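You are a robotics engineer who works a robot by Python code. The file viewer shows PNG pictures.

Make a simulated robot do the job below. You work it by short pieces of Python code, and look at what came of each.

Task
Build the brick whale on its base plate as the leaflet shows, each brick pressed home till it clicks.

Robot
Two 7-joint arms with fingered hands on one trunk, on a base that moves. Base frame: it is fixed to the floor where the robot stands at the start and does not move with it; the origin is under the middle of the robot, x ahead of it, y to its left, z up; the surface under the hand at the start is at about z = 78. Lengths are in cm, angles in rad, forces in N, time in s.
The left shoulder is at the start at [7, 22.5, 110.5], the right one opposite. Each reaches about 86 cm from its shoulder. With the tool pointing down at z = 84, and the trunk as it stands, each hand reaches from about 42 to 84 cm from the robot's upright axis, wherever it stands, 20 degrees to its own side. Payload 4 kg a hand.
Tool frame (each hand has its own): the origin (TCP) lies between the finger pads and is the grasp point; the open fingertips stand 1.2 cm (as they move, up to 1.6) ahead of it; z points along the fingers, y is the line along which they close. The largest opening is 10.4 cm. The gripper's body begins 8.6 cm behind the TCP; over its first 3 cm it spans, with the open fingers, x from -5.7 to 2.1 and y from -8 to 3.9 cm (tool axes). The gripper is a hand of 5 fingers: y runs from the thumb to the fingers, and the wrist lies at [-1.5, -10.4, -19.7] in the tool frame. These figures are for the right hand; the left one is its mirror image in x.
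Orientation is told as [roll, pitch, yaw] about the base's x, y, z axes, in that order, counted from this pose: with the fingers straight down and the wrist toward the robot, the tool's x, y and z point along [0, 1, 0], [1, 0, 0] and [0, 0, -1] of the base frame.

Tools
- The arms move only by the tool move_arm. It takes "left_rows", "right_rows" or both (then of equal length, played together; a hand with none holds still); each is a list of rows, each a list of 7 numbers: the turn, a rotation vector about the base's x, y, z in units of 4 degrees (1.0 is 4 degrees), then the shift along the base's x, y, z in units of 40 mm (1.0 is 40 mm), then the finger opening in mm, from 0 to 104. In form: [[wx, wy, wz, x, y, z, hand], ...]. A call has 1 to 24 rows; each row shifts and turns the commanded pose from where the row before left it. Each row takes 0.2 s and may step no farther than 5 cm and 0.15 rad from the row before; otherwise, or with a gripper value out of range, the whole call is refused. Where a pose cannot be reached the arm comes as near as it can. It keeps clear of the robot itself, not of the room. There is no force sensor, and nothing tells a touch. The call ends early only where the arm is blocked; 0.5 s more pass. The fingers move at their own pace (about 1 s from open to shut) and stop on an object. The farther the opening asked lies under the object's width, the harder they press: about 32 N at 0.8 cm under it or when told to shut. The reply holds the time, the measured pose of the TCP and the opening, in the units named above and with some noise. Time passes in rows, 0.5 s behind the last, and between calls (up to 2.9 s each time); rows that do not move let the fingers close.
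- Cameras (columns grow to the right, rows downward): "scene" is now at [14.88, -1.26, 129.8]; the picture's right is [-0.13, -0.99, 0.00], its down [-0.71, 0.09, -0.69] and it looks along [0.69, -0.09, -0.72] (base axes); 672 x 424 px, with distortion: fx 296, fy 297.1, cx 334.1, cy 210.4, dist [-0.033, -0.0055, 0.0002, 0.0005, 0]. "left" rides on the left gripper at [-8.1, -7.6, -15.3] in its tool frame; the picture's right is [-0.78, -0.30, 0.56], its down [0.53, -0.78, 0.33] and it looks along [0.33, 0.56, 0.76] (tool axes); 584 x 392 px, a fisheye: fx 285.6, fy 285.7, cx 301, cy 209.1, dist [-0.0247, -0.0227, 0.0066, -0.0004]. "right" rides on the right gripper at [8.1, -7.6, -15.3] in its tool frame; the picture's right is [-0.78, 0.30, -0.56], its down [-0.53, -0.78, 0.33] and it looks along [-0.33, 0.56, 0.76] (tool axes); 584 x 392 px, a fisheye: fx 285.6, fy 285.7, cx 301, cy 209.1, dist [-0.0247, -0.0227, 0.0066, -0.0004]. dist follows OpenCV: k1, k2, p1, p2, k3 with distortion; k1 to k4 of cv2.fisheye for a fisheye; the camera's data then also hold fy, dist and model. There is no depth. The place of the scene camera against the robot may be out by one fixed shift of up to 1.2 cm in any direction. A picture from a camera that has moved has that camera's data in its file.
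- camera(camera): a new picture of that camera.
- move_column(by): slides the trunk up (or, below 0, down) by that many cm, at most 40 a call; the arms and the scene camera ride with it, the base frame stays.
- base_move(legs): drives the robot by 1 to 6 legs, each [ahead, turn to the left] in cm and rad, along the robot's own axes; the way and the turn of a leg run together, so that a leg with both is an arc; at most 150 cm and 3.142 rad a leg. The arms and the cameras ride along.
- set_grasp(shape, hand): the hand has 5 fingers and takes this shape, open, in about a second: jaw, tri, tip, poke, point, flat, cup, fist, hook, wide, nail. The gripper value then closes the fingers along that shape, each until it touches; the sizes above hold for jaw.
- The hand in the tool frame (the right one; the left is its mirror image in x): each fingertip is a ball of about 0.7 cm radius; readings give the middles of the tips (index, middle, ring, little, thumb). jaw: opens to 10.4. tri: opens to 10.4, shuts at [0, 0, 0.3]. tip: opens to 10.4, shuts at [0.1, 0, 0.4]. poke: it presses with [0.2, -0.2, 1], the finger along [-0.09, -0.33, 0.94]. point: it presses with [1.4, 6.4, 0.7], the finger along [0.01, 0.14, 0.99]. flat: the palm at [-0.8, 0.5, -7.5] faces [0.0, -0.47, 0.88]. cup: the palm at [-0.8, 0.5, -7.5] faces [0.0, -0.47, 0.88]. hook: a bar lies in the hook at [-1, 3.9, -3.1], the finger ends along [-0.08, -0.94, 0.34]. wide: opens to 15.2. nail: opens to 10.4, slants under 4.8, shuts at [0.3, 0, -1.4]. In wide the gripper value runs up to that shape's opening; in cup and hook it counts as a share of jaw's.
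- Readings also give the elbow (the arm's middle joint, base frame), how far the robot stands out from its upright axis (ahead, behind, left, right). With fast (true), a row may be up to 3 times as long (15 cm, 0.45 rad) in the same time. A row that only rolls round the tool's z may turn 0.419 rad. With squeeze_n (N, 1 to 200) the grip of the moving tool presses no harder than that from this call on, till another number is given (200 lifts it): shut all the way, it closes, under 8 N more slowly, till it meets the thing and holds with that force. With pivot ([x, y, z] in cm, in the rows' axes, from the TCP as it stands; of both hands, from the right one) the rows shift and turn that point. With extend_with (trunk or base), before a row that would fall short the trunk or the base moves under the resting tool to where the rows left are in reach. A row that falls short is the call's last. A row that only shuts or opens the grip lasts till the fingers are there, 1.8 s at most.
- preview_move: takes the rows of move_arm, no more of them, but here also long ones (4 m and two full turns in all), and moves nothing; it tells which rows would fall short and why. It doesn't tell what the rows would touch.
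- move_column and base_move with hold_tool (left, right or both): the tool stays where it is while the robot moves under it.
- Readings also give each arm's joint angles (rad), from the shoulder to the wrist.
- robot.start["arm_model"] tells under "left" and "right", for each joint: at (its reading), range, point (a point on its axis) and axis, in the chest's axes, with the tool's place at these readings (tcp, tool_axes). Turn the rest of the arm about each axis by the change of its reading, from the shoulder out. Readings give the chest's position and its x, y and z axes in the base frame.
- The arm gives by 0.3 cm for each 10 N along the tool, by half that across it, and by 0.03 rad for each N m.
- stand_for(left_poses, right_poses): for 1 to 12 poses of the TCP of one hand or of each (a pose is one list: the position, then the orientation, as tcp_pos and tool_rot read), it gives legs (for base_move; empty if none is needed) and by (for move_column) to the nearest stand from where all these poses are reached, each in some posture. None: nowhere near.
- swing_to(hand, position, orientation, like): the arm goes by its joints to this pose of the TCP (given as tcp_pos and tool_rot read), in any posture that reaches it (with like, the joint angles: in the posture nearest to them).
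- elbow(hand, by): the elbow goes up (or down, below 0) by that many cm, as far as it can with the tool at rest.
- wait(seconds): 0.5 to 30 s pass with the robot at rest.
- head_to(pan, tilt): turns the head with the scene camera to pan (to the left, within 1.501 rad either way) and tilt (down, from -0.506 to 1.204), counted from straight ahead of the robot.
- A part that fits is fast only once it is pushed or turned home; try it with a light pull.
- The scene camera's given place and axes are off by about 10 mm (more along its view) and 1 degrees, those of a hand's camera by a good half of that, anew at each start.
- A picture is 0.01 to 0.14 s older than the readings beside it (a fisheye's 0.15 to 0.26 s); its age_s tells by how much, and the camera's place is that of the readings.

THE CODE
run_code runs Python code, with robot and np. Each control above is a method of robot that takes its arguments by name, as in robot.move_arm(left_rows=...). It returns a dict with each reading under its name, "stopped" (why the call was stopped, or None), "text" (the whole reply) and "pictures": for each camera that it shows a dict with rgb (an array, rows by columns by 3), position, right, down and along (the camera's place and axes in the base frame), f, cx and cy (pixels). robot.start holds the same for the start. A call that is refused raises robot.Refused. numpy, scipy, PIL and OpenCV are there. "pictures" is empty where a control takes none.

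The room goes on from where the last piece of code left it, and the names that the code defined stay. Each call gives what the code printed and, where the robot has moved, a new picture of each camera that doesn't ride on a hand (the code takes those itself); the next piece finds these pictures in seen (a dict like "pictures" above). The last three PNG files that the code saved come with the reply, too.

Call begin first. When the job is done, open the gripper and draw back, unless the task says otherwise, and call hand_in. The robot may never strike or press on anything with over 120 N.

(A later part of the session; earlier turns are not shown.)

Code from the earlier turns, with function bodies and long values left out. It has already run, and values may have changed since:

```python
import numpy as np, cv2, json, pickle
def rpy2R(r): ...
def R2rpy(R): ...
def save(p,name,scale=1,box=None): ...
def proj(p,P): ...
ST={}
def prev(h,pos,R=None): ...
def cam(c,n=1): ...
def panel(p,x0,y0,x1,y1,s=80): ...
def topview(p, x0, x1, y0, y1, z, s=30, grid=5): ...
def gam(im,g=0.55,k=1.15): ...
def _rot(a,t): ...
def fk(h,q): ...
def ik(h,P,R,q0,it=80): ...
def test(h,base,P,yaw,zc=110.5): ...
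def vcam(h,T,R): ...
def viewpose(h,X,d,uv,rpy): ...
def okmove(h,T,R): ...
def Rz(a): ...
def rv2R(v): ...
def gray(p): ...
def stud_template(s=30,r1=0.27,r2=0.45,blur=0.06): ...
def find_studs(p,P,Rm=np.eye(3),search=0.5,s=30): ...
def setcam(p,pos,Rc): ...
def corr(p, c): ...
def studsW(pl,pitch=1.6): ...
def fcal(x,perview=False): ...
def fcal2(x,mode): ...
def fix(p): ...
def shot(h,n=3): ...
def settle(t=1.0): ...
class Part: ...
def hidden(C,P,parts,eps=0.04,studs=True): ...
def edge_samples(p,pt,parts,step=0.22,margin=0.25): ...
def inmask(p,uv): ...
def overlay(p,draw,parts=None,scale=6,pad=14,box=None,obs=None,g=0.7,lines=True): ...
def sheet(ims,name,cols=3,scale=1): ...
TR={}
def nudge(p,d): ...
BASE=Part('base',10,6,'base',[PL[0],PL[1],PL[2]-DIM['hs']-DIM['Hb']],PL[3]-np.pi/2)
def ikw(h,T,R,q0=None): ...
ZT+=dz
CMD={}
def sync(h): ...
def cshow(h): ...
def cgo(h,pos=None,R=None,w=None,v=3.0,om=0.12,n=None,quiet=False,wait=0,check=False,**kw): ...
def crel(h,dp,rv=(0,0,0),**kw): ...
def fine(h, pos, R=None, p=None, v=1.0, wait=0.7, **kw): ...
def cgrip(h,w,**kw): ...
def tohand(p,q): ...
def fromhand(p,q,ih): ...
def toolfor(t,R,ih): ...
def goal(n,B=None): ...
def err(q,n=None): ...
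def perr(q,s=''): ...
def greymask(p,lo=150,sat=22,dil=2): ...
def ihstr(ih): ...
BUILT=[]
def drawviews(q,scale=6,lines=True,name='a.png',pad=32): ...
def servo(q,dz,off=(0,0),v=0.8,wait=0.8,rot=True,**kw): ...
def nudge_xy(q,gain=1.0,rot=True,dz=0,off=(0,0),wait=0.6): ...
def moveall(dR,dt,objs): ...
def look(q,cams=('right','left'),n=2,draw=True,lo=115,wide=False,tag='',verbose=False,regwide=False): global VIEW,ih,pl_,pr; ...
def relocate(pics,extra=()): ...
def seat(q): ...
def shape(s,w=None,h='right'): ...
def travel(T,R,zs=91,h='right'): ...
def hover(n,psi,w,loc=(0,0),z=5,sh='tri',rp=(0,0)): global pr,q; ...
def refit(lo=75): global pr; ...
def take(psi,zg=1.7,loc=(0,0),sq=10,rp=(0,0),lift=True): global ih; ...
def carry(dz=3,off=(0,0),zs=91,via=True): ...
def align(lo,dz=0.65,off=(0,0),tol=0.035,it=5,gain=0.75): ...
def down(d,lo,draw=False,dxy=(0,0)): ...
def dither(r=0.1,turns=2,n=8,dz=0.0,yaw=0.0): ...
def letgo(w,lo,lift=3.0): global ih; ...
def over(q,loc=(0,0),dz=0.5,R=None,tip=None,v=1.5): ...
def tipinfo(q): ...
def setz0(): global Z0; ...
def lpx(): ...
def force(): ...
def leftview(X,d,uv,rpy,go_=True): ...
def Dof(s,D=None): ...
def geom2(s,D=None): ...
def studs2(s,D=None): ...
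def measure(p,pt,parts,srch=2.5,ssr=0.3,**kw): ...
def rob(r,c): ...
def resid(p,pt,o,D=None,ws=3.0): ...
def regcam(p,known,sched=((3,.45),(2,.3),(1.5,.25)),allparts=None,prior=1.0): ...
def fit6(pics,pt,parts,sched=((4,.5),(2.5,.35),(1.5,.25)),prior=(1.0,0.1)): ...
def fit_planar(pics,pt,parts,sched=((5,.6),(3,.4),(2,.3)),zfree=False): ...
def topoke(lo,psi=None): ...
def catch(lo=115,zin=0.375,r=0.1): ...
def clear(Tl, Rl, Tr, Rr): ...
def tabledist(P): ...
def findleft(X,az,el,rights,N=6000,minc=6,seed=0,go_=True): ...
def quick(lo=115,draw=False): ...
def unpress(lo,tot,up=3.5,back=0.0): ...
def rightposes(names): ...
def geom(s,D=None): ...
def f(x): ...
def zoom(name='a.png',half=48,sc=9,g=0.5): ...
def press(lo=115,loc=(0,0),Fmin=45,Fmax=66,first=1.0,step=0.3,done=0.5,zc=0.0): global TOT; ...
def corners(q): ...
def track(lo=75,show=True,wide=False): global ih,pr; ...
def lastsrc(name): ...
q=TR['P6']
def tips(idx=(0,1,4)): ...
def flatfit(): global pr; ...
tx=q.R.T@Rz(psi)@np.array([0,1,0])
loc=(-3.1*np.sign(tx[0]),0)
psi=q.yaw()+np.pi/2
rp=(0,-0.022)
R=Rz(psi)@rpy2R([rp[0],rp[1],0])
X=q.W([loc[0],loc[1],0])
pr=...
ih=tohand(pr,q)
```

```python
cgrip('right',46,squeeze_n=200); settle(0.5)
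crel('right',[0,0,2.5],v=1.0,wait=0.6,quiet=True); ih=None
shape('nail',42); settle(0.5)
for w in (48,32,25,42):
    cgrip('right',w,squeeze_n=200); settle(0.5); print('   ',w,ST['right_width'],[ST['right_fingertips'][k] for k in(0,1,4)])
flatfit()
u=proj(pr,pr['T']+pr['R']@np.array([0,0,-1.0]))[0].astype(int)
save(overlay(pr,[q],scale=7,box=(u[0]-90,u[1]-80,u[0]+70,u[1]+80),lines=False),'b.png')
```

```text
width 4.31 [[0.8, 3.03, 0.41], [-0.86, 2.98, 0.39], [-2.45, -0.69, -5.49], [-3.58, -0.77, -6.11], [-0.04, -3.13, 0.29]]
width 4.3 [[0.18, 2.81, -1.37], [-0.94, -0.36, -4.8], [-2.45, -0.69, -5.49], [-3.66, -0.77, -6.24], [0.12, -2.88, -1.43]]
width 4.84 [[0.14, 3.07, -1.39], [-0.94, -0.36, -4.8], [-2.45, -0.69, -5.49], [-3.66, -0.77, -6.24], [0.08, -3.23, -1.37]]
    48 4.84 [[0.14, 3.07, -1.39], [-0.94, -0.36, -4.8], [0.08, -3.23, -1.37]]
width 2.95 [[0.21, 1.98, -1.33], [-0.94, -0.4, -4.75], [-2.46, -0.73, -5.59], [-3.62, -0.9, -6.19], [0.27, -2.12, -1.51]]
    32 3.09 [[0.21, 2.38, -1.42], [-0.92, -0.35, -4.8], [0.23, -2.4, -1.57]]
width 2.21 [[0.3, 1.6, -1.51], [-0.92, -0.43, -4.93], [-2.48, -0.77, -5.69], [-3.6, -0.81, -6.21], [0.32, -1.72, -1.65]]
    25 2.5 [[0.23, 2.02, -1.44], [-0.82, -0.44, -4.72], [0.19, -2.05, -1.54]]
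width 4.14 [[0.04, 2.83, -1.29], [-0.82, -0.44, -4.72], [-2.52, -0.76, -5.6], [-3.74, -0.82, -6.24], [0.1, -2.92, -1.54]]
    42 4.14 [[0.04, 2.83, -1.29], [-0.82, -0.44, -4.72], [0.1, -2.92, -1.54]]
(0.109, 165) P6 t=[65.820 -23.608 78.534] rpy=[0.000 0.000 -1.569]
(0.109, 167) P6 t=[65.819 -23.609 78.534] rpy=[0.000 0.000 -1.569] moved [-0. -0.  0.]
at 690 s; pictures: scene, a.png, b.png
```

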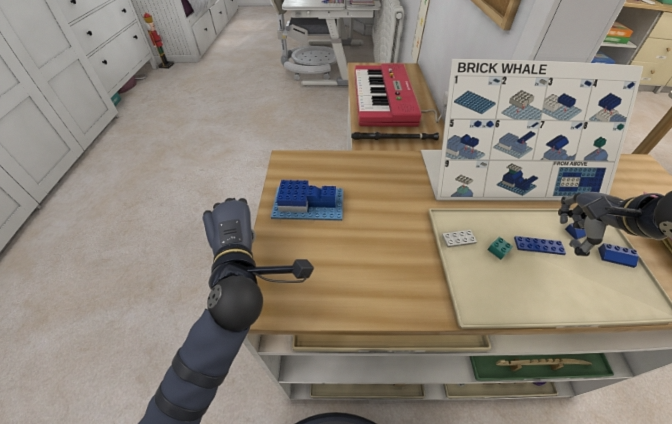

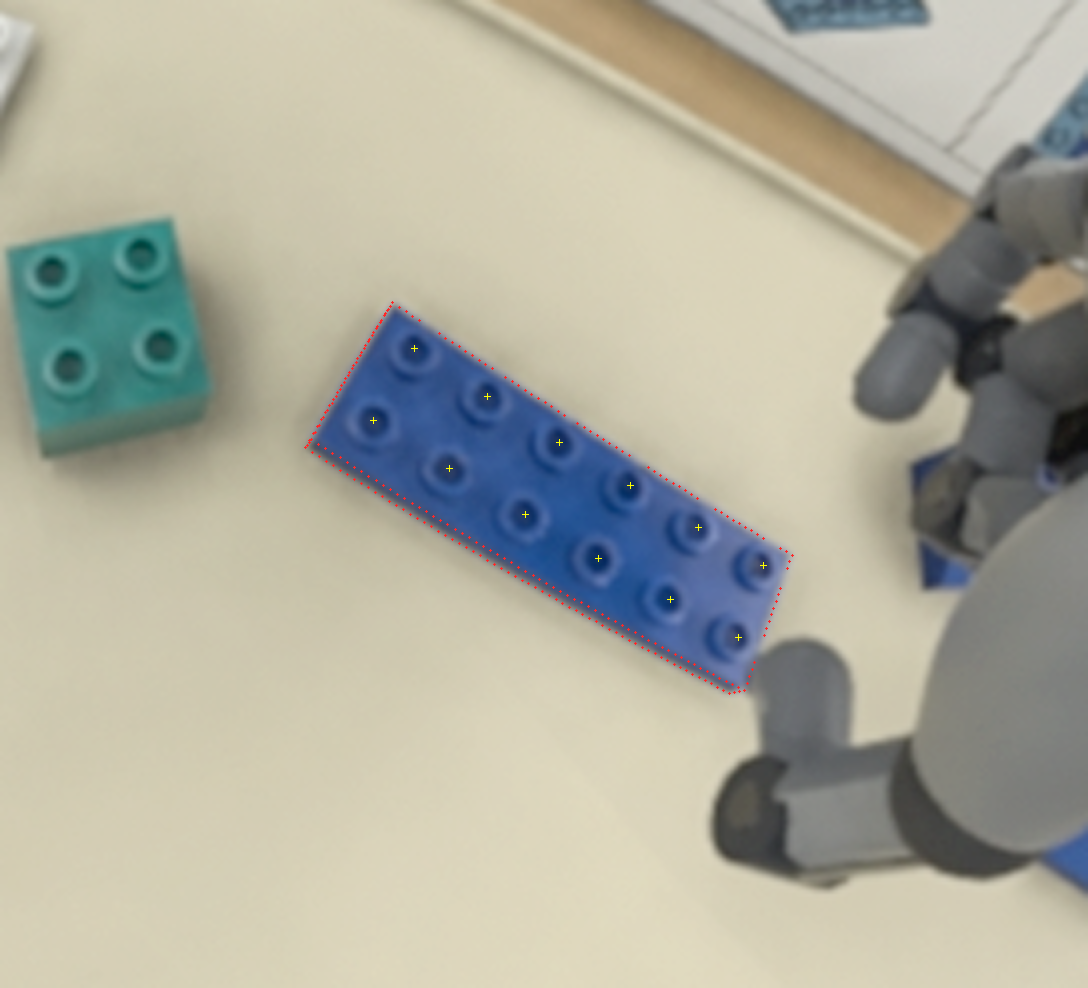

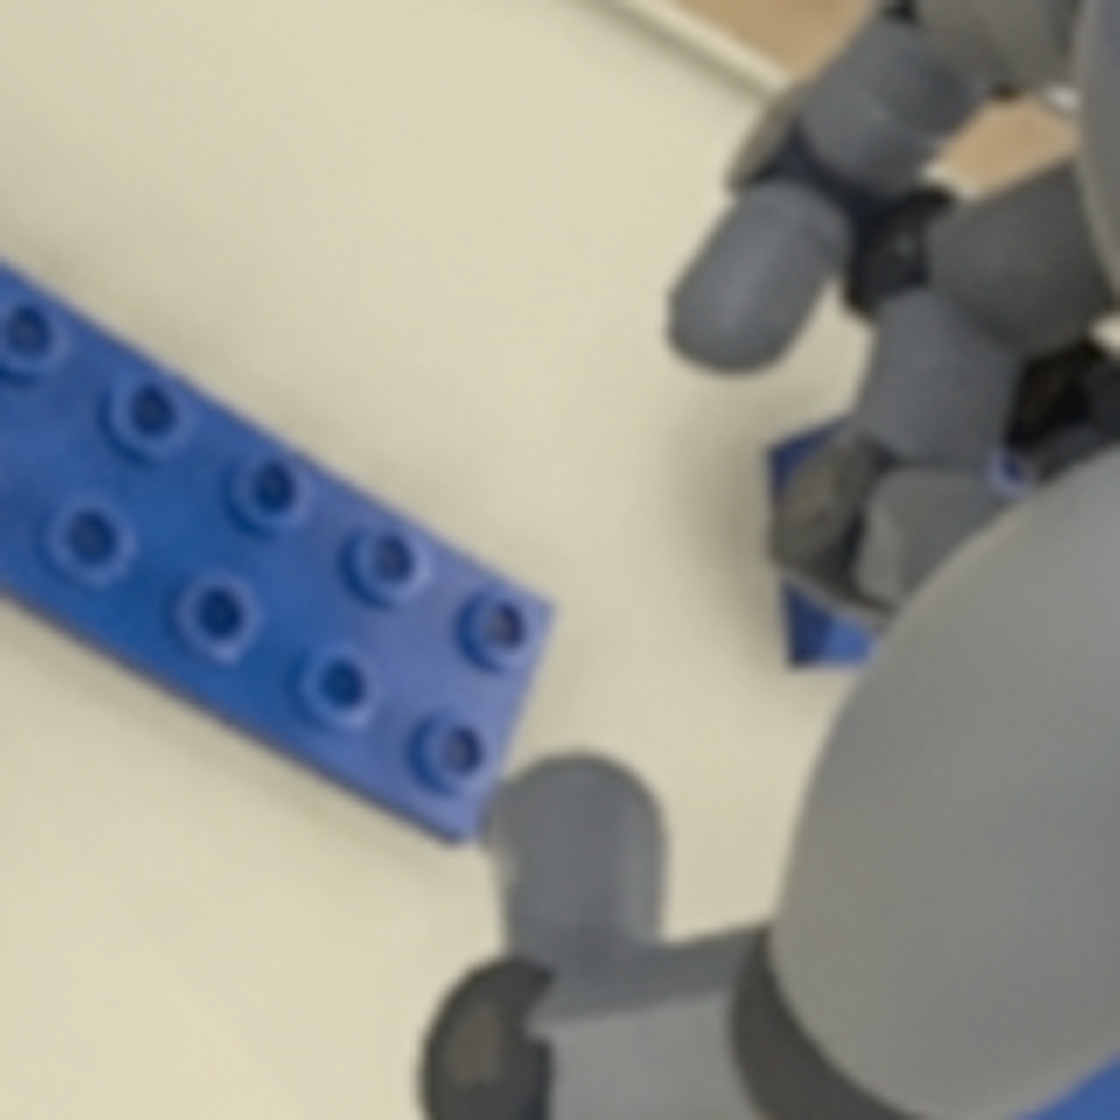

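```python
def nailpose(loc,psi,hz,rp=(0,-0.02)):
    R=Rz(psi)@rpy2R([rp[0],rp[1],0]); X=q.W([loc[0],loc[1],0]); X[2]=ZT+hz
    return X-R@np.array([0.17,0,-1.45]),R
loc=(2.35,0); psi=q.yaw()+np.pi/2
T,R=nailpose(loc,psi,2.2); fine('right',T,R,pr,quiet=True,v=0.8); refit(); print(tips((0,4)))
T,R=nailpose(loc,psi,1.5); fine('right',T,R,pr,quiet=True,v=0.4); refit(); print(tips((0,4))); 
D=[pr['T'][2]-CMD['right'][0][2]]
for k in range(10):
    crel('right',[0,0,-0.12],v=0.2,wait=0.5,quiet=True); pr=shot('right',3)
    Z0=np.median(D[:4]); D.append(pr['T'][2]-CMD['right'][0][2])
    print(round(pr['T'][2]-ZT,2),'dz %.2f F %.1f'%(D[-1],force()),tips((0,4))[:,2],[ST['right_fingertips'][k] for k in(0,4)])
    if force()>7: break
refit(); print(tips((0,4)))
```

```text
(0.161, 153) P6 t=[65.846 -23.615 78.534] rpy=[0.000 0.000 -1.569] moved [ 0.03 -0.01  0.  ]
[[ 2.41  2.94  2.28]
 [ 2.34 -2.82  2.41]]
(0.188, 159) P6 t=[65.824 -23.525 78.534] rpy=[0.000 0.000 -1.572] moved [-0.02  0.09  0.  ]
[[ 2.59  2.9   1.27]
 [ 2.54 -2.86  1.45]]
-0.16 dz -0.16 F 0.5 [1.17 1.35] [[0.04, 2.83, -1.29], [0.1, -2.92, -1.54]]
-0.26 dz -0.14 F 0.9 [1.07 1.24] [[0.04, 2.83, -1.29], [0.1, -2.92, -1.54]]
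-0.28 dz -0.05 F 3.7 [1.04 1.21] [[0.04, 2.83, -1.29], [0.1, -2.92, -1.54]]
-0.44 dz -0.08 F 2.1 [0.88 1.06] [[0.04, 2.83, -1.29], [0.1, -2.92, -1.54]]
-0.65 dz -0.17 F -0.8 [0.68 0.85] [[0.04, 2.83, -1.29], [0.1, -2.92, -1.54]]
-0.72 dz -0.12 F 1.0 [0.61 0.78] [[0.04, 2.83, -1.29], [0.1, -2.92, -1.54]]
-0.77 dz -0.05 F 3.2 [0.71 0.73] [[0.16, 2.69, -1.44], [0.1, -2.92, -1.54]]
-0.79 dz 0.05 F 6.5 [0.69 0.7 ] [[0.16, 2.69, -1.44], [0.1, -2.92, -1.54]]
-0.79 dz 0.17 F 10.5 [0.69 0.71] [[0.16, 2.69, -1.44], [0.1, -2.92, -1.54]]
(0.125, 167) P6 t=[65.884 -23.501 78.534] rpy=[0.000 0.000 -1.572] moved [0.06 0.02 0.  ]
[[ 2.45  2.67  0.69]
 [ 2.52 -2.94  0.71]]
at 702 s; pictures: scene, a.png
```

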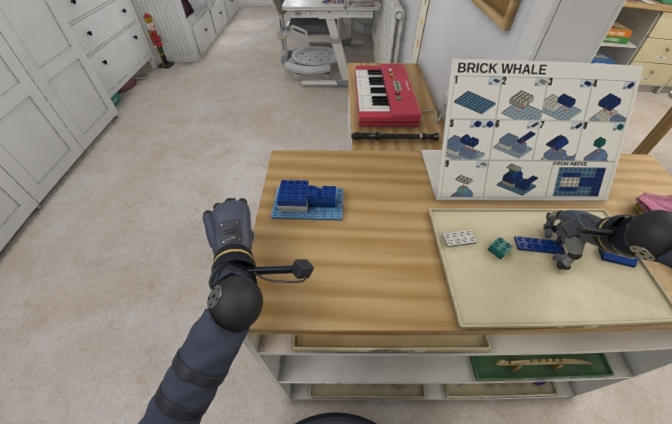

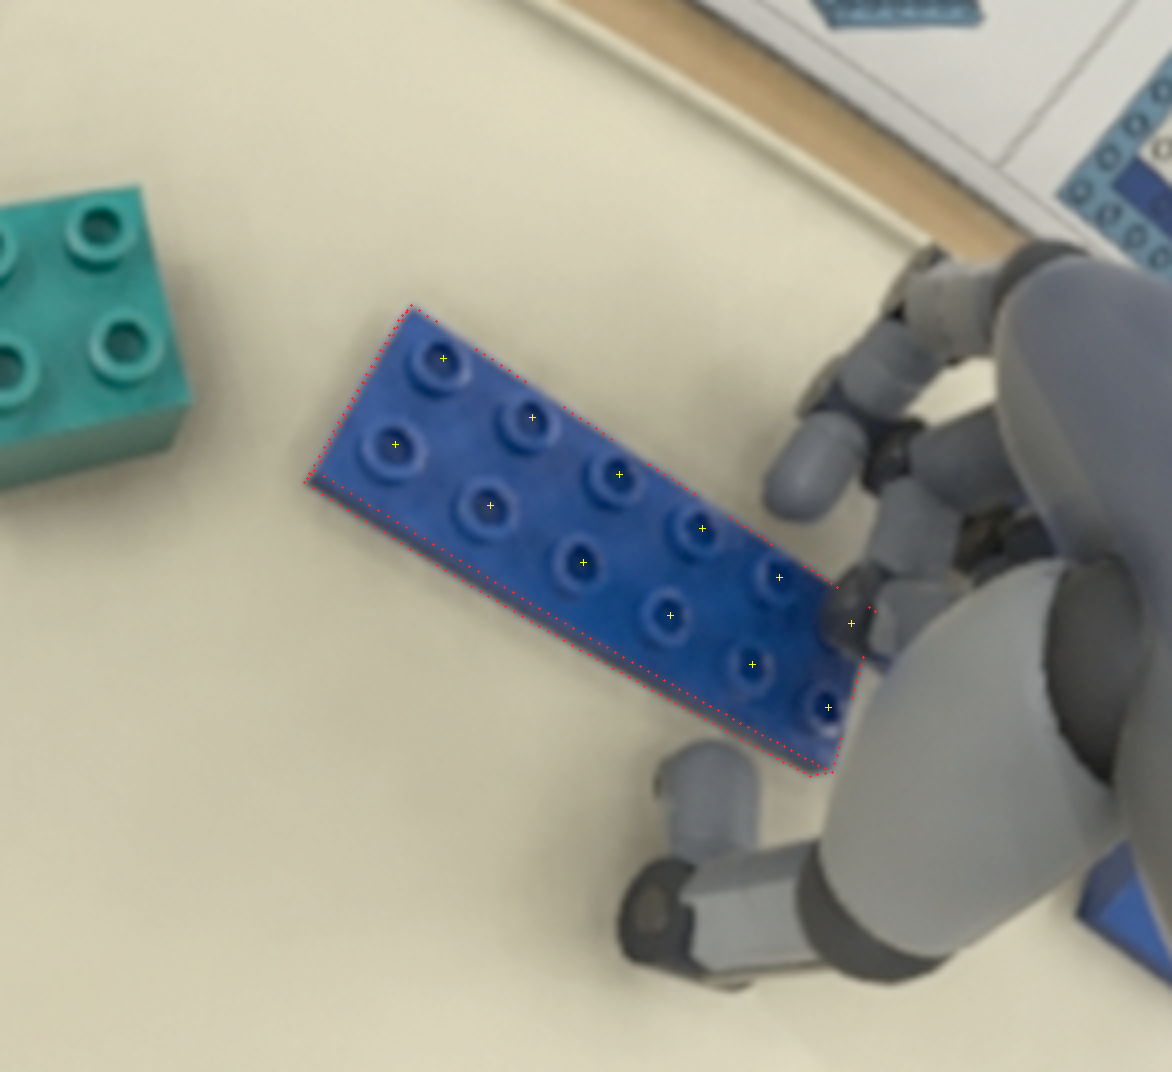

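```python
crel('right',[0,0,0.18],v=0.3,wait=0.5,quiet=True)
cgrip('right',0,squeeze_n=5); settle(0.8); ih=None; track(wide=True); print(tips((0,4)),force(),ST['right_width'])
save(overlay(pr,[q],scale=6,pad=40),'b.png')
crel('right',[0,0,1.2],v=0.6,wait=0.5,quiet=True); track(wide=True); print(tips((0,4)))
settle(1.0); track(); print(tips((0,4)))
save(overlay(pr,[q],scale=6,pad=40),'a.png')
```

```text
width 3.07 [[0.2, 1.98, -1.37], [-0.82, -0.44, -4.72], [-2.52, -0.76, -5.6], [-3.74, -0.82, -6.24], [0.13, -2.47, -1.46]]
(0.148, [(117, 11)]) in hand [2.726, -0.071, -0.857] [-0.002, 0.019, -1.575] w 2.7 [[0.32, 1.99, -1.38], [-0.94, -0.28, -5.18], [0.14, -2.3, -1.51]] P6 t=[65.706 -23.435 78.584] rpy=[0.011 0.019 -1.575]
[[ 2.39  2.07  0.57]
 [ 2.58 -2.22  0.7 ]] 4.061619979337176 2.7
(0.174, [(120, 11)]) in hand [2.742, -0.113, -0.589] [-0.024, -0.054, -1.569] w 2.68 [[0.32, 1.99, -1.38], [-0.87, -0.37, -5.7], [0.14, -2.3, -1.51]] P6 t=[65.740 -23.388 79.373] rpy=[-0.010 -0.055 -1.568]
[[ 2.47  2.08  0.71]
 [ 2.64 -2.21  0.73]]
(0.114, [(120, 11)]) in hand [2.691, -0.074, -0.511] [-0.023, -0.074, -1.576] w 2.68 [[0.32, 1.99, -1.38], [-0.87, -0.37, -5.7], [0.14, -2.3, -1.51]] P6 t=[65.778 -23.438 79.291] rpy=[-0.010 -0.075 -1.575]
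[[ 2.42  2.06  0.74]
 [ 2.63 -2.23  0.75]]
at 707 s; pictures: scene, b.png, a.png
```

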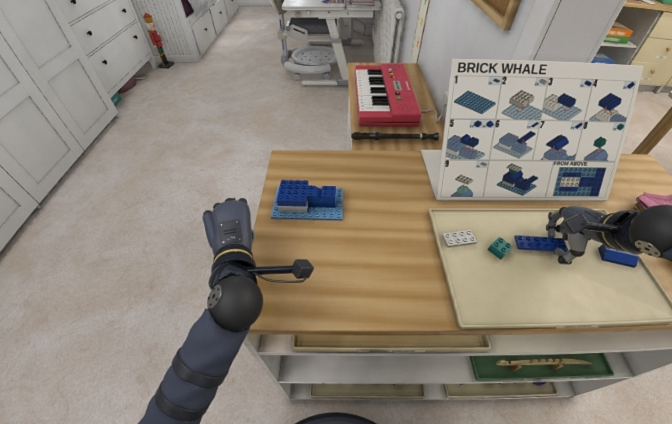

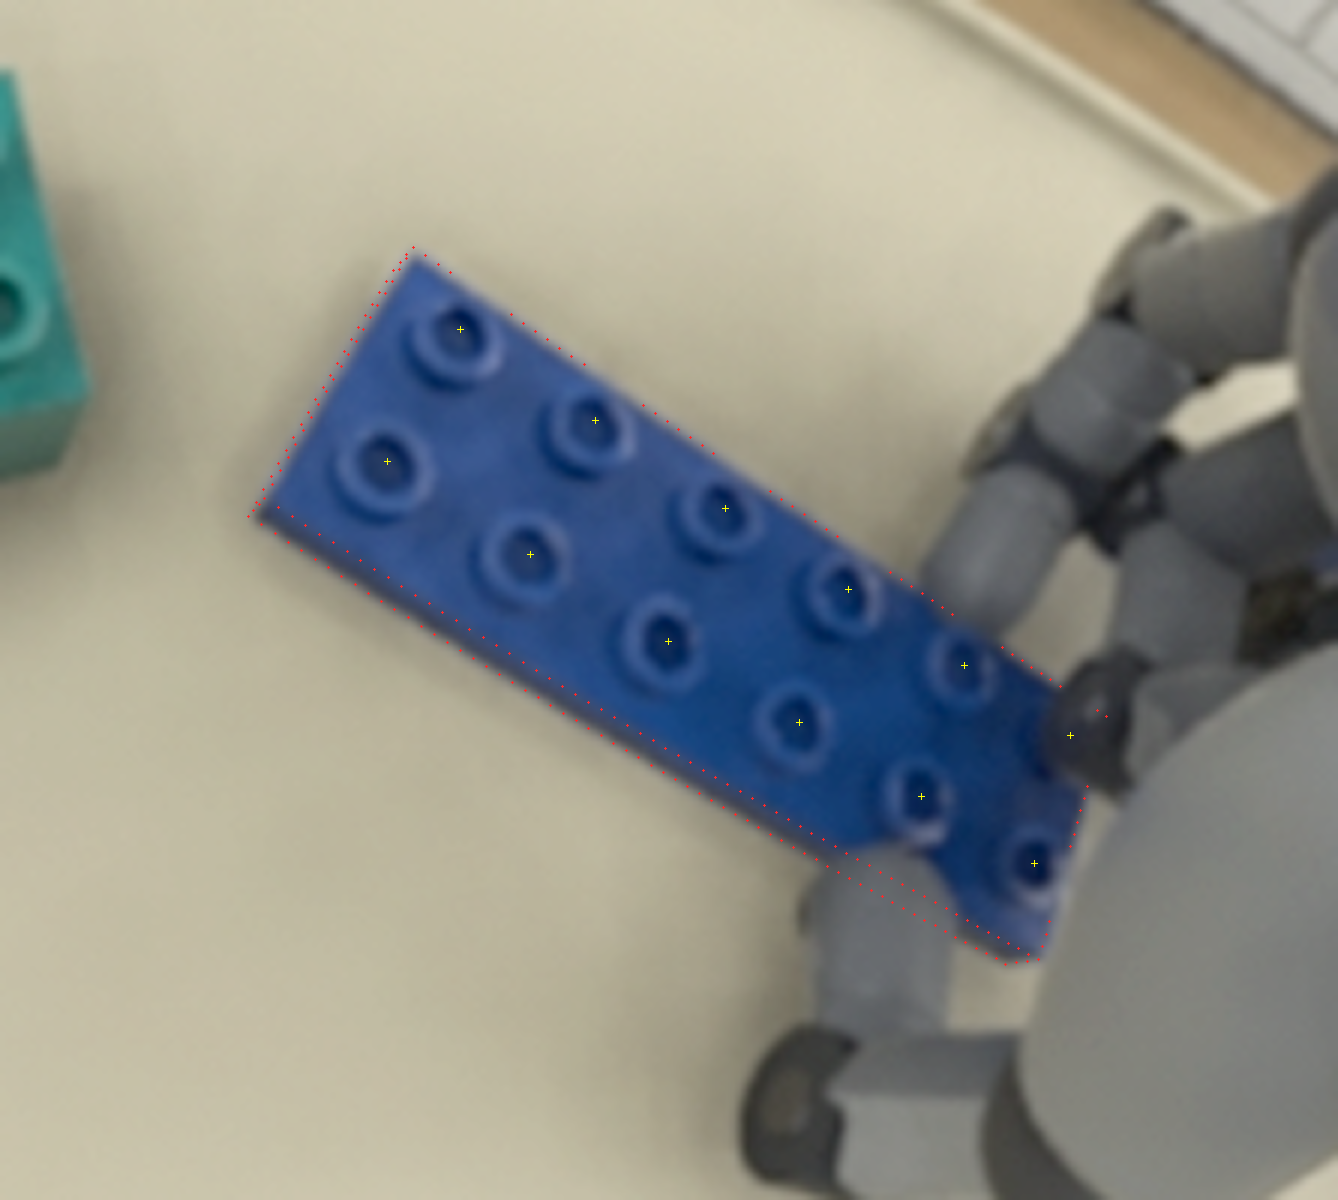

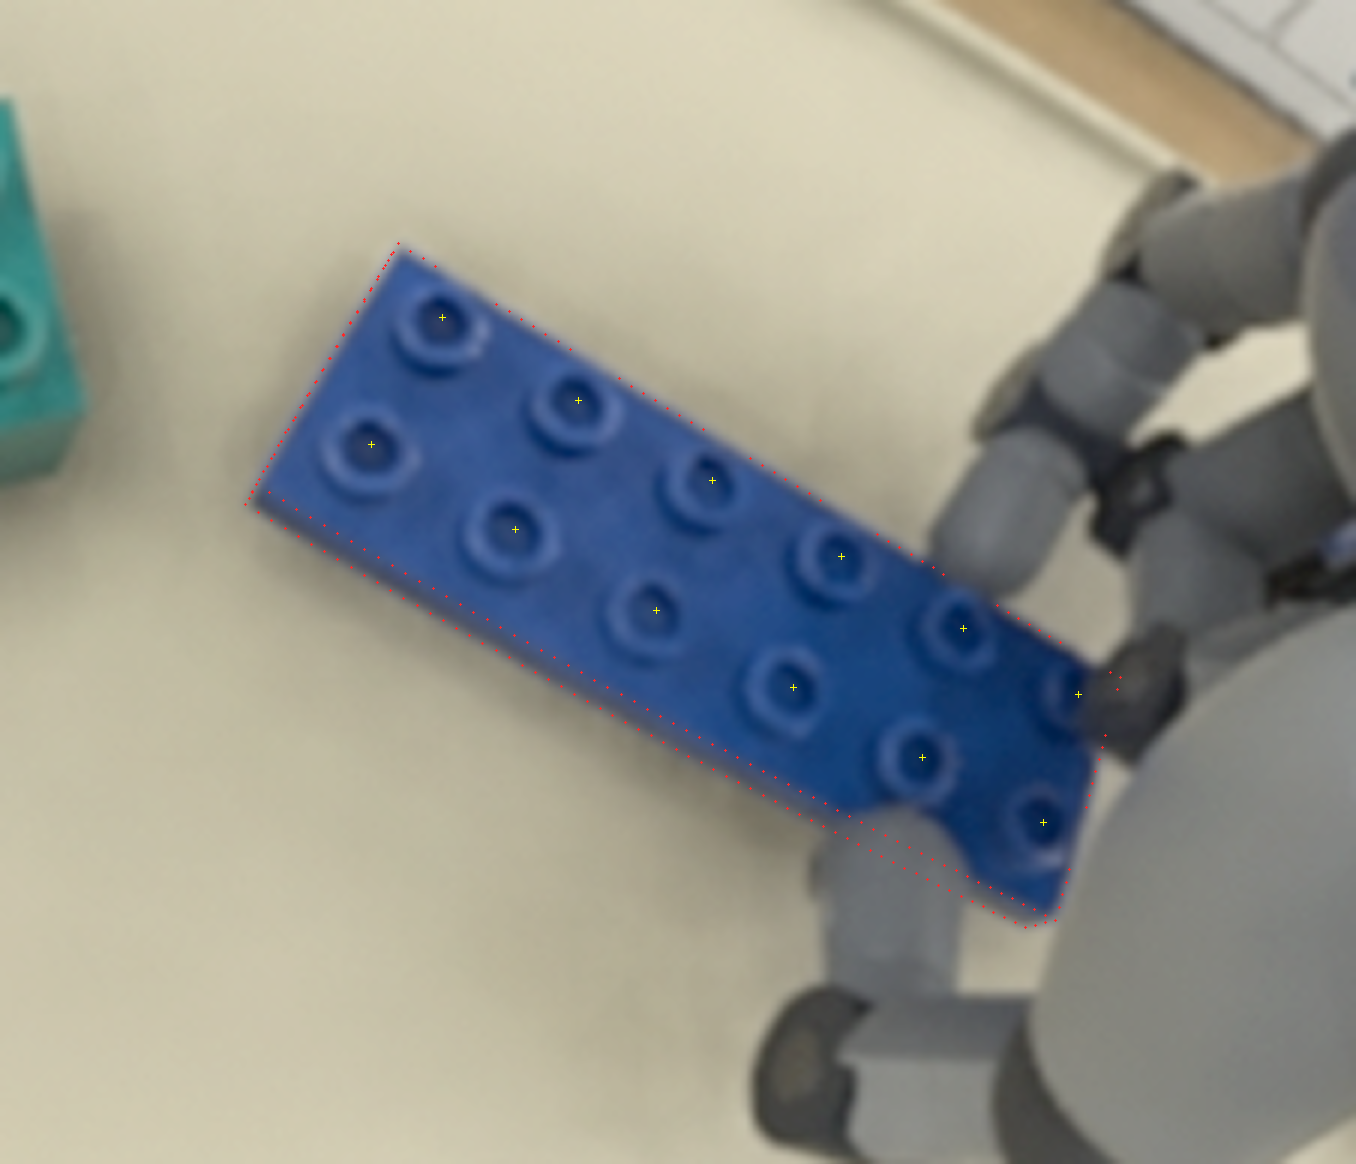

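```python
crel('right',[0,0,0.8],v=0.6,wait=0.5,quiet=True); track()
for k in range(3):
    settle(2.0); track()
save(overlay(pr,[q],scale=6,pad=40),'a.png')
```

```text
(0.119, [(121, 11)]) in hand [2.694, -0.08, -0.503] [-0.024, -0.08, -1.576] w 2.68 [[0.32, 1.99, -1.38], [-0.87, -0.37, -5.7], [0.14, -2.3, -1.51]] P6 t=[65.815 -23.630 80.137] rpy=[-0.010 -0.080 -1.577]
(0.109, [(121, 11)]) in hand [2.693, -0.083, -0.506] [-0.027, -0.081, -1.577] w 2.68 [[0.32, 1.99, -1.38], [-0.87, -0.37, -5.7], [0.14, -2.3, -1.51]] P6 t=[65.809 -23.631 80.129] rpy=[-0.013 -0.082 -1.576]
(0.111, [(122, 11)]) in hand [2.693, -0.085, -0.507] [-0.027, -0.081, -1.577] w 2.68 [[0.32, 1.99, -1.38], [-0.87, -0.37, -5.7], [0.14, -2.3, -1.51]] P6 t=[65.807 -23.631 80.131] rpy=[-0.013 -0.082 -1.576]
(0.108, [(121, 11)]) in hand [2.691, -0.081, -0.501] [-0.026, -0.082, -1.577] w 2.68 [[0.32, 1.99, -1.38], [-0.87, -0.37, -5.7], [0.14, -2.3, -1.51]] P6 t=[65.811 -23.633 80.125] rpy=[-0.012 -0.082 -1.576]
at 715 s; pictures: scene, a.png
```

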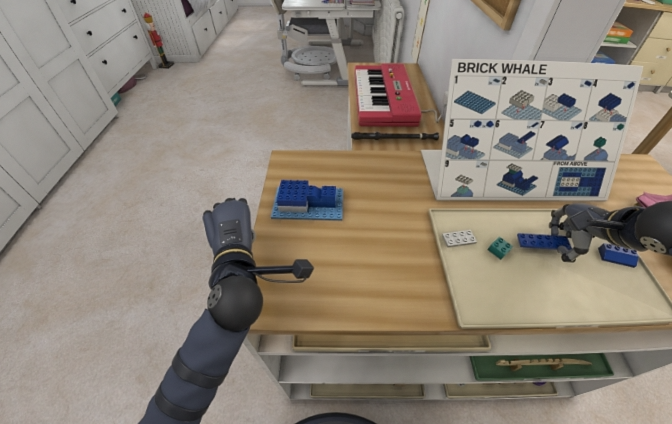

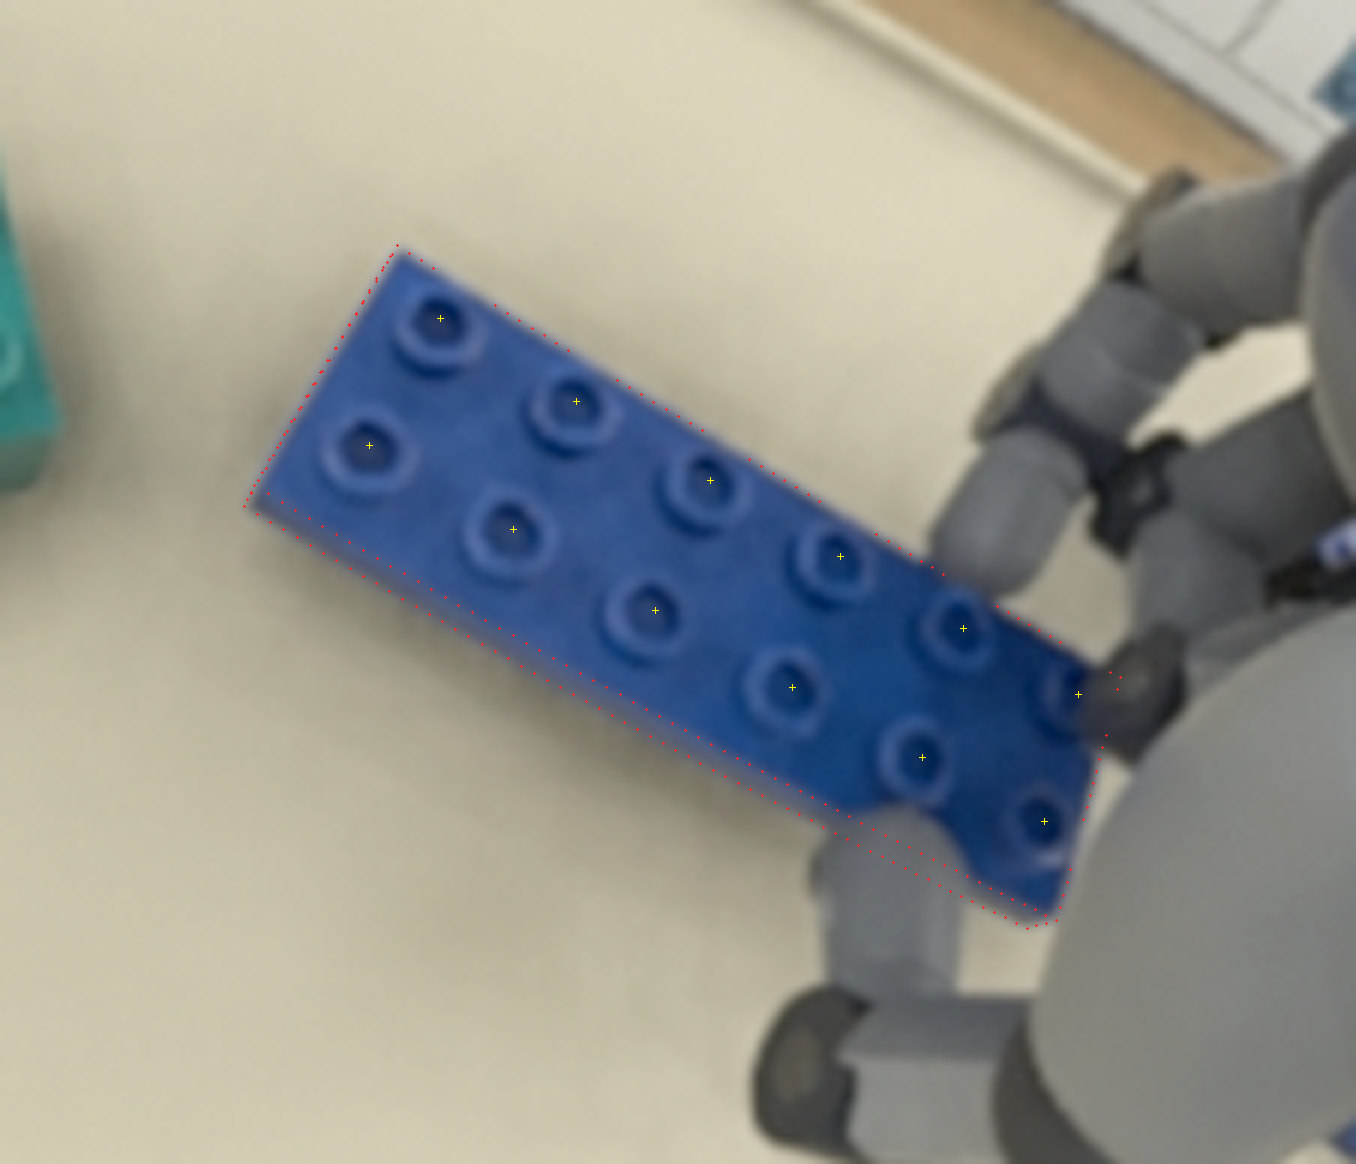

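```python
t,R=goal('P6'); T,Rt=toolfor(t+[0,0,3],R,ih); print(T,R2rpy(Rt))
Tl,Rl=CMD['left']
print(clear(Tl,Rl,T,Rt),clear(Tl,Rl,T-[0,0,3],Rt))
c=CMD['right'][0]
cgo('right',[c[0],c[1],88],v=1.0,quiet=True); track()
TR.pop('P6',None)
cgo('right',[T[0],T[1],88],Rt,v=2.0,om=0.07,check=True,wait=0.5); track()
cgo('right',T,Rt,v=1.0,wait=0.7)
relocate([shot('right',1),shot('left',1)]); look(q,regwide=True,wide=True)
```

```text
[74.15 20.6  84.87] [ 0.08 -0.03  1.68]
{'cam': 22.3, 'knuckle': 13.5, 'knuckle2': 17.5, 'tip': 13.5, 'idx': 16.3} {'cam': 21.0, 'knuckle': 12.9, 'knuckle2': 16.7, 'tip': 14.1, 'idx': 15.7}
(0.111, [(124, 11)]) in hand [2.655, -0.065, -0.345] [-0.029, -0.13, -1.579] w 2.67 [[0.32, 1.99, -1.38], [-0.87, -0.37, -5.7], [0.14, -2.3, -1.51]] P6 t=[65.646 -23.589 88.361] rpy=[-0.015 -0.129 -1.581]
right at [74.37 20.95 87.93] [0.084, -0.028, 1.689] | off cmd [ 0.22  0.35 -0.07] [0.001, 0.003, 0.005] w 2.62 q [1.4, 0.1, -1.4, 0.7, 2.0, -1.3, -1.0]
(0.198, [(80, 6)]) in hand [2.82, -0.004, -0.064] [-0.086, -0.068, -1.533] w 2.62 [[0.26, 1.9, -1.34], [-0.87, -0.37, -5.7], [0.08, -2.29, -1.46]] P6 t=[71.542 20.503 88.205] rpy=[-0.054 0.013 0.156]
right at [74.45 20.69 84.77] [0.084, -0.028, 1.689] | off cmd [ 0.3   0.09 -0.1 ] [0.001, 0.003, 0.005] w 2.6 q [1.4, 0.1, -1.3, 0.7, 1.9, -1.3, -1.1]
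 right  0.07; left  0.20; base 70.86 26.48 0.109 fit (0.151, [(74, 4), (64, 0)]) in hand [2.874, -0.273, -0.326] [-0.32, -0.122, -1.589] w 2.60 dz -0.15
  ==> P6 off goal (i,j,z) mm [0.47, -0.14, 26.76] rot [0.04, -0.293, -0.02]
at 726 s; pictures: scene, a.png
```

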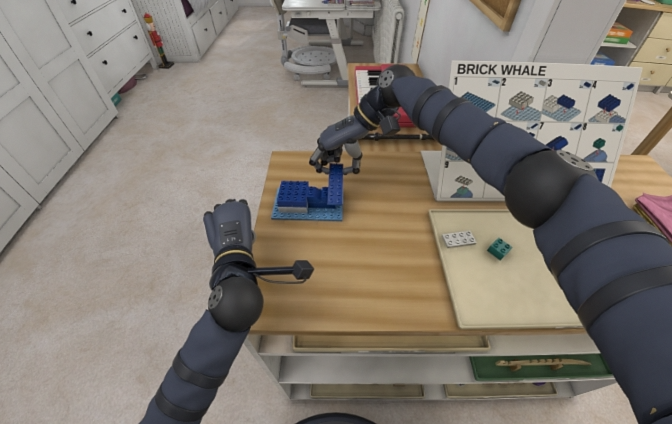

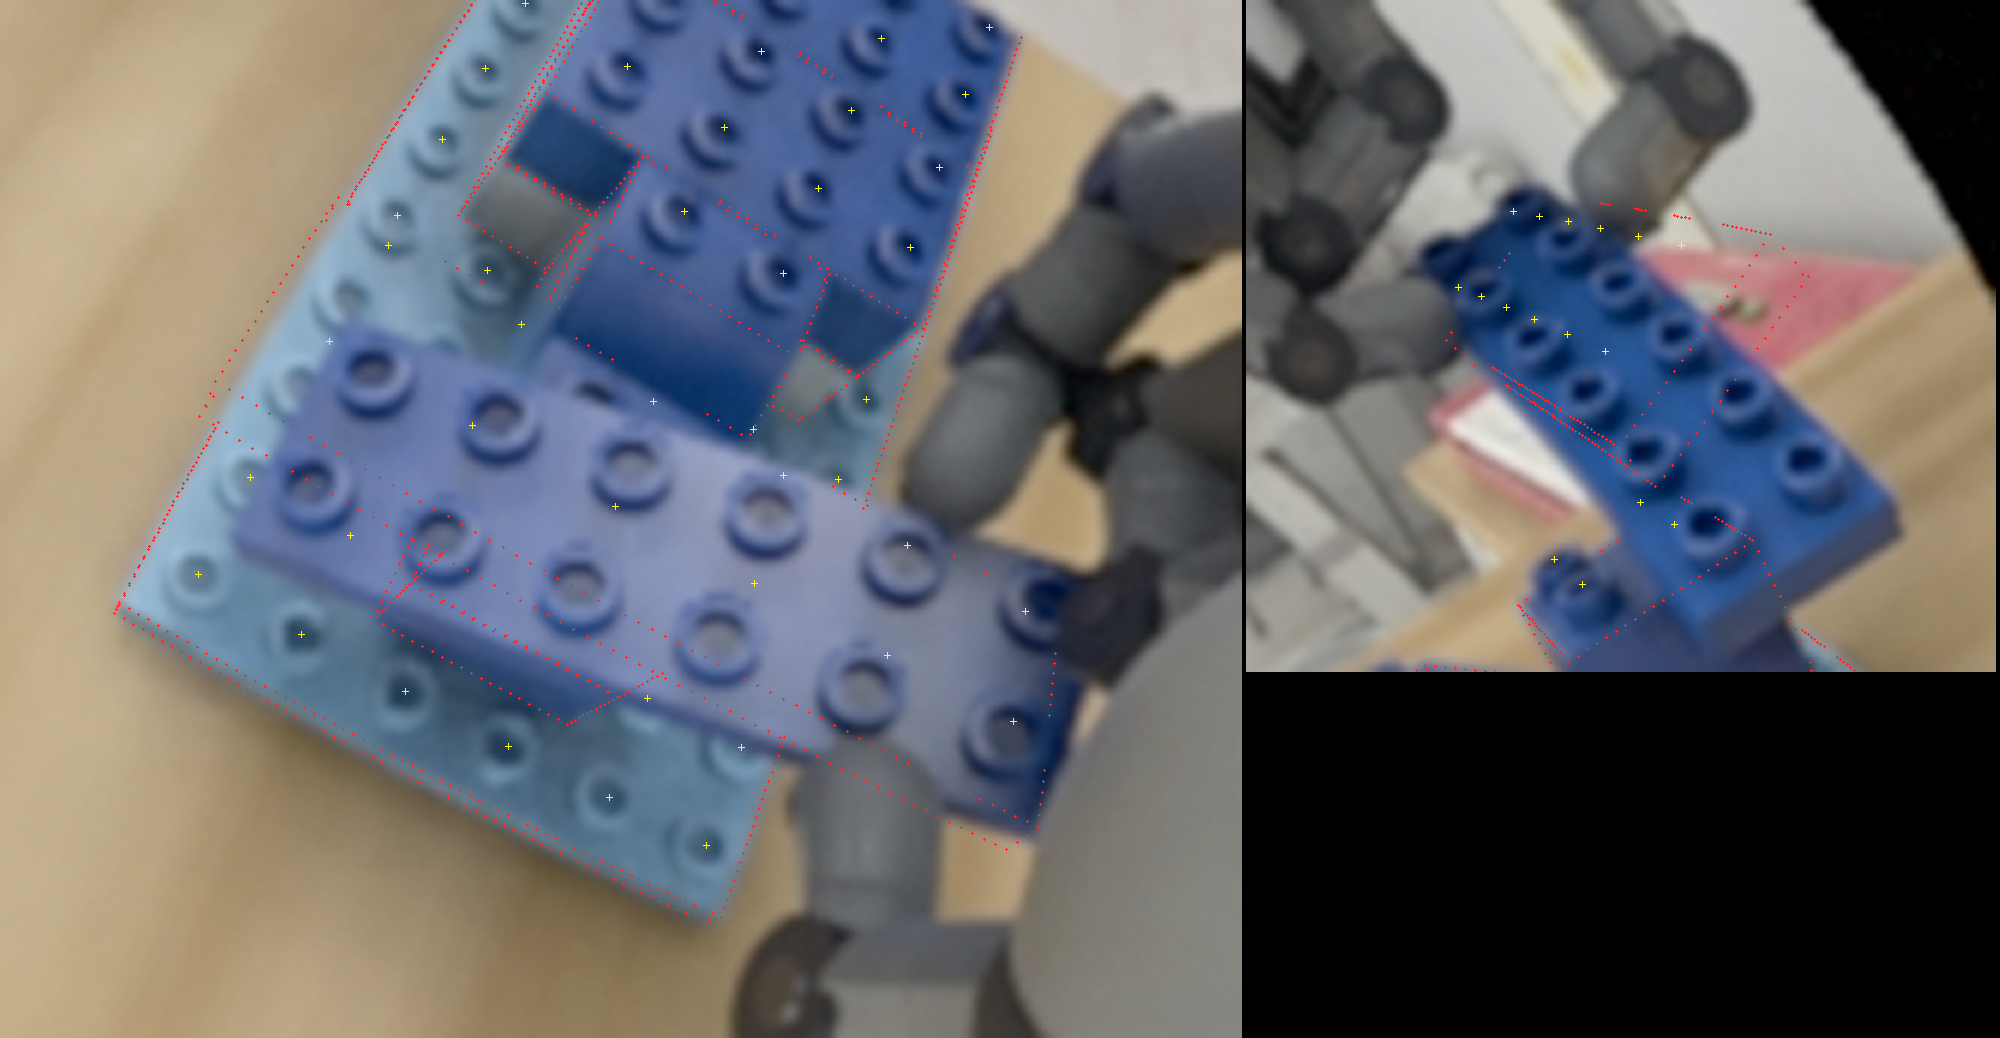

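```python
for n in ['fromhand','tohand','ihstr','measure','drawviews']:
    r=lastsrc(n); print(r[1] if r else n)
def hinge(a,piv=np.array([0.17,-0.12,-1.05])):
    # plate gripped at local (2.5,0,0.33); a = droop
    R0=np.array([[-1,0,0],[0,1,0],[0,0,-1.]])
    R=rv2R([0,-a,0])@R0
    return piv-R@np.array([2.5,0,0.33]),R
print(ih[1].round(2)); print(hinge(0.08))
res=[]
for a in np.arange(0.2,0.6,0.04):
    ih_=hinge(a); fromhand(pr,q,ih_); m=fit6(VIEW,q,[BASE]+BUILT+[q]); res.append((a,m,q.copy())); print(round(a,2),m,ihstr(tohand(pr,q)))
```

```text
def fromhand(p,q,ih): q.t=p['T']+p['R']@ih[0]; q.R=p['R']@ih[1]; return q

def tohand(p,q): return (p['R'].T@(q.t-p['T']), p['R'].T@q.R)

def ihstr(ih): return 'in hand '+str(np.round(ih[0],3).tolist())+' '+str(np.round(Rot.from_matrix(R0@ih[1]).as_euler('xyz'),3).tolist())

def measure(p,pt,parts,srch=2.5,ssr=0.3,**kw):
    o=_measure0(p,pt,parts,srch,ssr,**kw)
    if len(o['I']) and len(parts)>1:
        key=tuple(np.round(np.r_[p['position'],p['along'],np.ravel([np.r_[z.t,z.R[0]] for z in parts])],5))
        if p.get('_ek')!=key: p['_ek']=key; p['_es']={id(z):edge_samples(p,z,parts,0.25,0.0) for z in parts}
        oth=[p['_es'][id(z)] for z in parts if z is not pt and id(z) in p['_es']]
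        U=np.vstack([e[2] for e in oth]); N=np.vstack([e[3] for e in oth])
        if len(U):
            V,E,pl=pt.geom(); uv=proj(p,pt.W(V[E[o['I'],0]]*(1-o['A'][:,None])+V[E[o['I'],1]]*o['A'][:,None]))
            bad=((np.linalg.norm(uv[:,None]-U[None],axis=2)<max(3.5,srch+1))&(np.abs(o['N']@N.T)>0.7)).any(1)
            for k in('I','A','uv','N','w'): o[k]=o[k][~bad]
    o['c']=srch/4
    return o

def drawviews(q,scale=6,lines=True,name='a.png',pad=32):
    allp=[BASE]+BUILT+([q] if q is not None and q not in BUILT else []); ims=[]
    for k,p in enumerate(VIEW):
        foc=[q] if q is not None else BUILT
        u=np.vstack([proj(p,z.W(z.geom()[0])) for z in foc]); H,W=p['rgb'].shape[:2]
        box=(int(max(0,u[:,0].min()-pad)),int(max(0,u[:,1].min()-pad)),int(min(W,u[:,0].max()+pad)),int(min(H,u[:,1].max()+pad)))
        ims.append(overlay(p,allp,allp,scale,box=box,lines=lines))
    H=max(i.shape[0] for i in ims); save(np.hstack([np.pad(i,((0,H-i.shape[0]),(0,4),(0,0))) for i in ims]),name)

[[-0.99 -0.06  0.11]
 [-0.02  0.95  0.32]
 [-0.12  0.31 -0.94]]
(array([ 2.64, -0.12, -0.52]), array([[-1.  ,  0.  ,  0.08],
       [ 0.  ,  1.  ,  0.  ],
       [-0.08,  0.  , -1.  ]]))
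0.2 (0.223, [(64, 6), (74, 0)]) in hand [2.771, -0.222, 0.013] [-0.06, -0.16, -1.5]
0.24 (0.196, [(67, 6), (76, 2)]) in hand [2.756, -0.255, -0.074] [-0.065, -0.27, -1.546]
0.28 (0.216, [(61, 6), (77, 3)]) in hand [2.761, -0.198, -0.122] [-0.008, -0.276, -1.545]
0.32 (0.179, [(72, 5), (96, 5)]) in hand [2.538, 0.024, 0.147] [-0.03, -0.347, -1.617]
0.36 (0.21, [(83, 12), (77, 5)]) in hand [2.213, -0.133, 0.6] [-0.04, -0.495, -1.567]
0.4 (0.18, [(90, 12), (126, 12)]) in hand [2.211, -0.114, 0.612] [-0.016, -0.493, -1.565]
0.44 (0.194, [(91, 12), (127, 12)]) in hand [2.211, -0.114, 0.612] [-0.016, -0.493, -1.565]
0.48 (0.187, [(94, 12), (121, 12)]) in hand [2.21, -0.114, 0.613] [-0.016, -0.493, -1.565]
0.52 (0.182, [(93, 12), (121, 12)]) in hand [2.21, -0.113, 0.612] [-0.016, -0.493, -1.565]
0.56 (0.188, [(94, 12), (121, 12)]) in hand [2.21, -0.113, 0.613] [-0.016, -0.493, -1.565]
at 726 s; pictures: none, as the robot has not moved
```

```python
ih=tohand(pr,q); look(q); print(tips((0,4)))
print('lowest corner above b22 top', (q.W(q.geom()[0])[:,2].min()-goal('P6')[0][2]))
settle(1.5); look(q)
```

```text
right  0.08; left  0.19; base 70.86 26.49 0.110 fit (0.195, [(96, 12), (120, 12)]) in hand [2.208, -0.11, 0.616] [-0.018, -0.492, -1.566] w 2.60 dz -0.15
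  ==> P6 off goal (i,j,z) mm [-1.38, 5.74, 16.9] rot [0.413, 0.014, 0.0]
[[ 2.63  2.04  0.87]
 [ 2.85 -2.21  0.79]]
lowest corner above b22 top -0.2119006117506217
 right  0.07; left  0.19; base 70.86 26.49 0.110 fit (0.216, [(91, 12), (121, 12)]) in hand [2.208, -0.102, 0.619] [-0.014, -0.492, -1.565] w 2.60 dz -0.14
  ==> P6 off goal (i,j,z) mm [-1.36, 5.76, 16.98] rot [0.414, 0.017, 0.002]
at 727 s; pictures: scene
```

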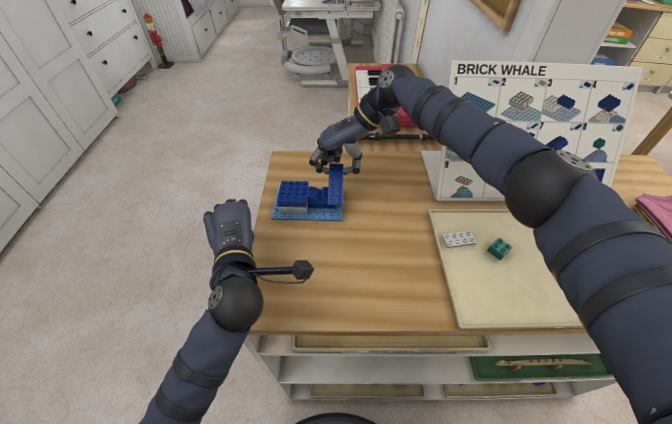

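```python
PV=np.array([2.7,0,0.5])
def arcpose(a,dz,off=(0,0)):
    t,R=goal('P6'); c=np.array([-0.8,0.8,0.0]); Xc=t+R@c+BASE.R@[off[0],off[1],dz]
    Ra=rv2R(BASE.R@[a,0,0])@R
    return Xc-Ra@c,Ra
def arcto(a,dz,off=(0,0),v=0.4,**kw):
    global ih
    t,Ra=arcpose(a,dz,off); X=t+Ra@PV; d=X-q.W(PV)
    e,r=err(q); P0=q.W(PV).copy()
    crel('right',d,v=v,wait=0.6,quiet=True)
    # guess the new in-hand pose: turned about the pivot
    if a<r[0]-0.02:
        Rn=rv2R(BASE.R@[a-r[0],0,0])@q.R; q.R=Rn; q.t=P0-Rn@PV; ih=tohand(pr,q)
    look(q,**kw); print('   tips',tips((0,4)).tolist())
print(goal('P6')[1].round(2), BASE.R.round(2))
arcto(0.414,0.85,draw=False)
arcto(0.30,0.55,wide=True)
```

```text
[[ 0.99 -0.11  0.  ]
 [ 0.11  0.99  0.  ]
 [ 0.    0.    1.  ]] [[ 0.11  0.99  0.  ]
 [-0.99  0.11  0.  ]
 [ 0.    0.    1.  ]]
 right  0.09; left  0.18; base 70.84 26.55 0.109 fit (0.182, [(76, 12), (115, 12)]) in hand [2.227, -0.13, 0.584] [-0.013, -0.493, -1.566] w 2.60 dz -0.14
  ==> P6 off goal (i,j,z) mm [-0.17, -0.88, 12.01] rot [0.415, 0.017, 0.001]
   tips [[2.64, 2.06, 0.82], [2.85, -2.18, 0.76]]
 right  0.08; left  0.19; base 70.87 26.50 0.109 fit (0.162, [(86, 12), (112, 12)]) in hand [2.433, -0.081, 0.395] [-0.006, -0.38, -1.592] w 2.60 dz -0.10
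  ==> P6 off goal (i,j,z) mm [-0.96, -0.64, 7.69] rot [0.301, 0.018, -0.02]
   tips [[2.6, 2.07, 0.86], [2.68, -2.2, 0.84]]
at 730 s; pictures: scene
```

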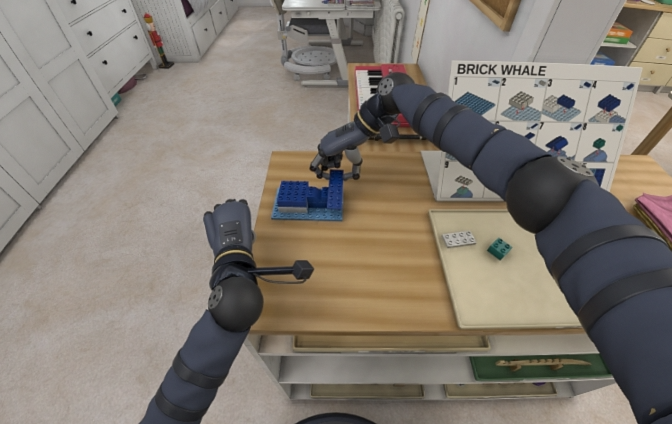

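```python
arcto(0.19,0.48,wide=True,draw=False)
arcto(0.09,0.45,wide=True,draw=False)
drawviews(q)
```

```text
right  0.07; left  0.19; base 70.83 26.54 0.108 fit (0.145, [(97, 11), (104, 12)]) in hand [2.576, -0.075, 0.123] [0.007, -0.248, -1.593] w 2.56 dz -0.16
  ==> P6 off goal (i,j,z) mm [-1.15, 0.07, 5.83] rot [0.168, 0.032, -0.018]
   tips [[2.54, 2.08, 0.87], [2.62, -2.19, 0.91]]
 right  0.08; left  0.18; base 70.88 26.50 0.109 fit (0.124, [(100, 11), (109, 12)]) in hand [2.634, -0.08, 0.012] [0.007, -0.204, -1.594] w 2.61 dz -0.16
  ==> P6 off goal (i,j,z) mm [-0.06, -0.25, 4.27] rot [0.126, 0.033, -0.019]
   tips [[2.53, 2.09, 0.86], [2.75, -2.15, 1.02]]
at 732 s; pictures: scene
```

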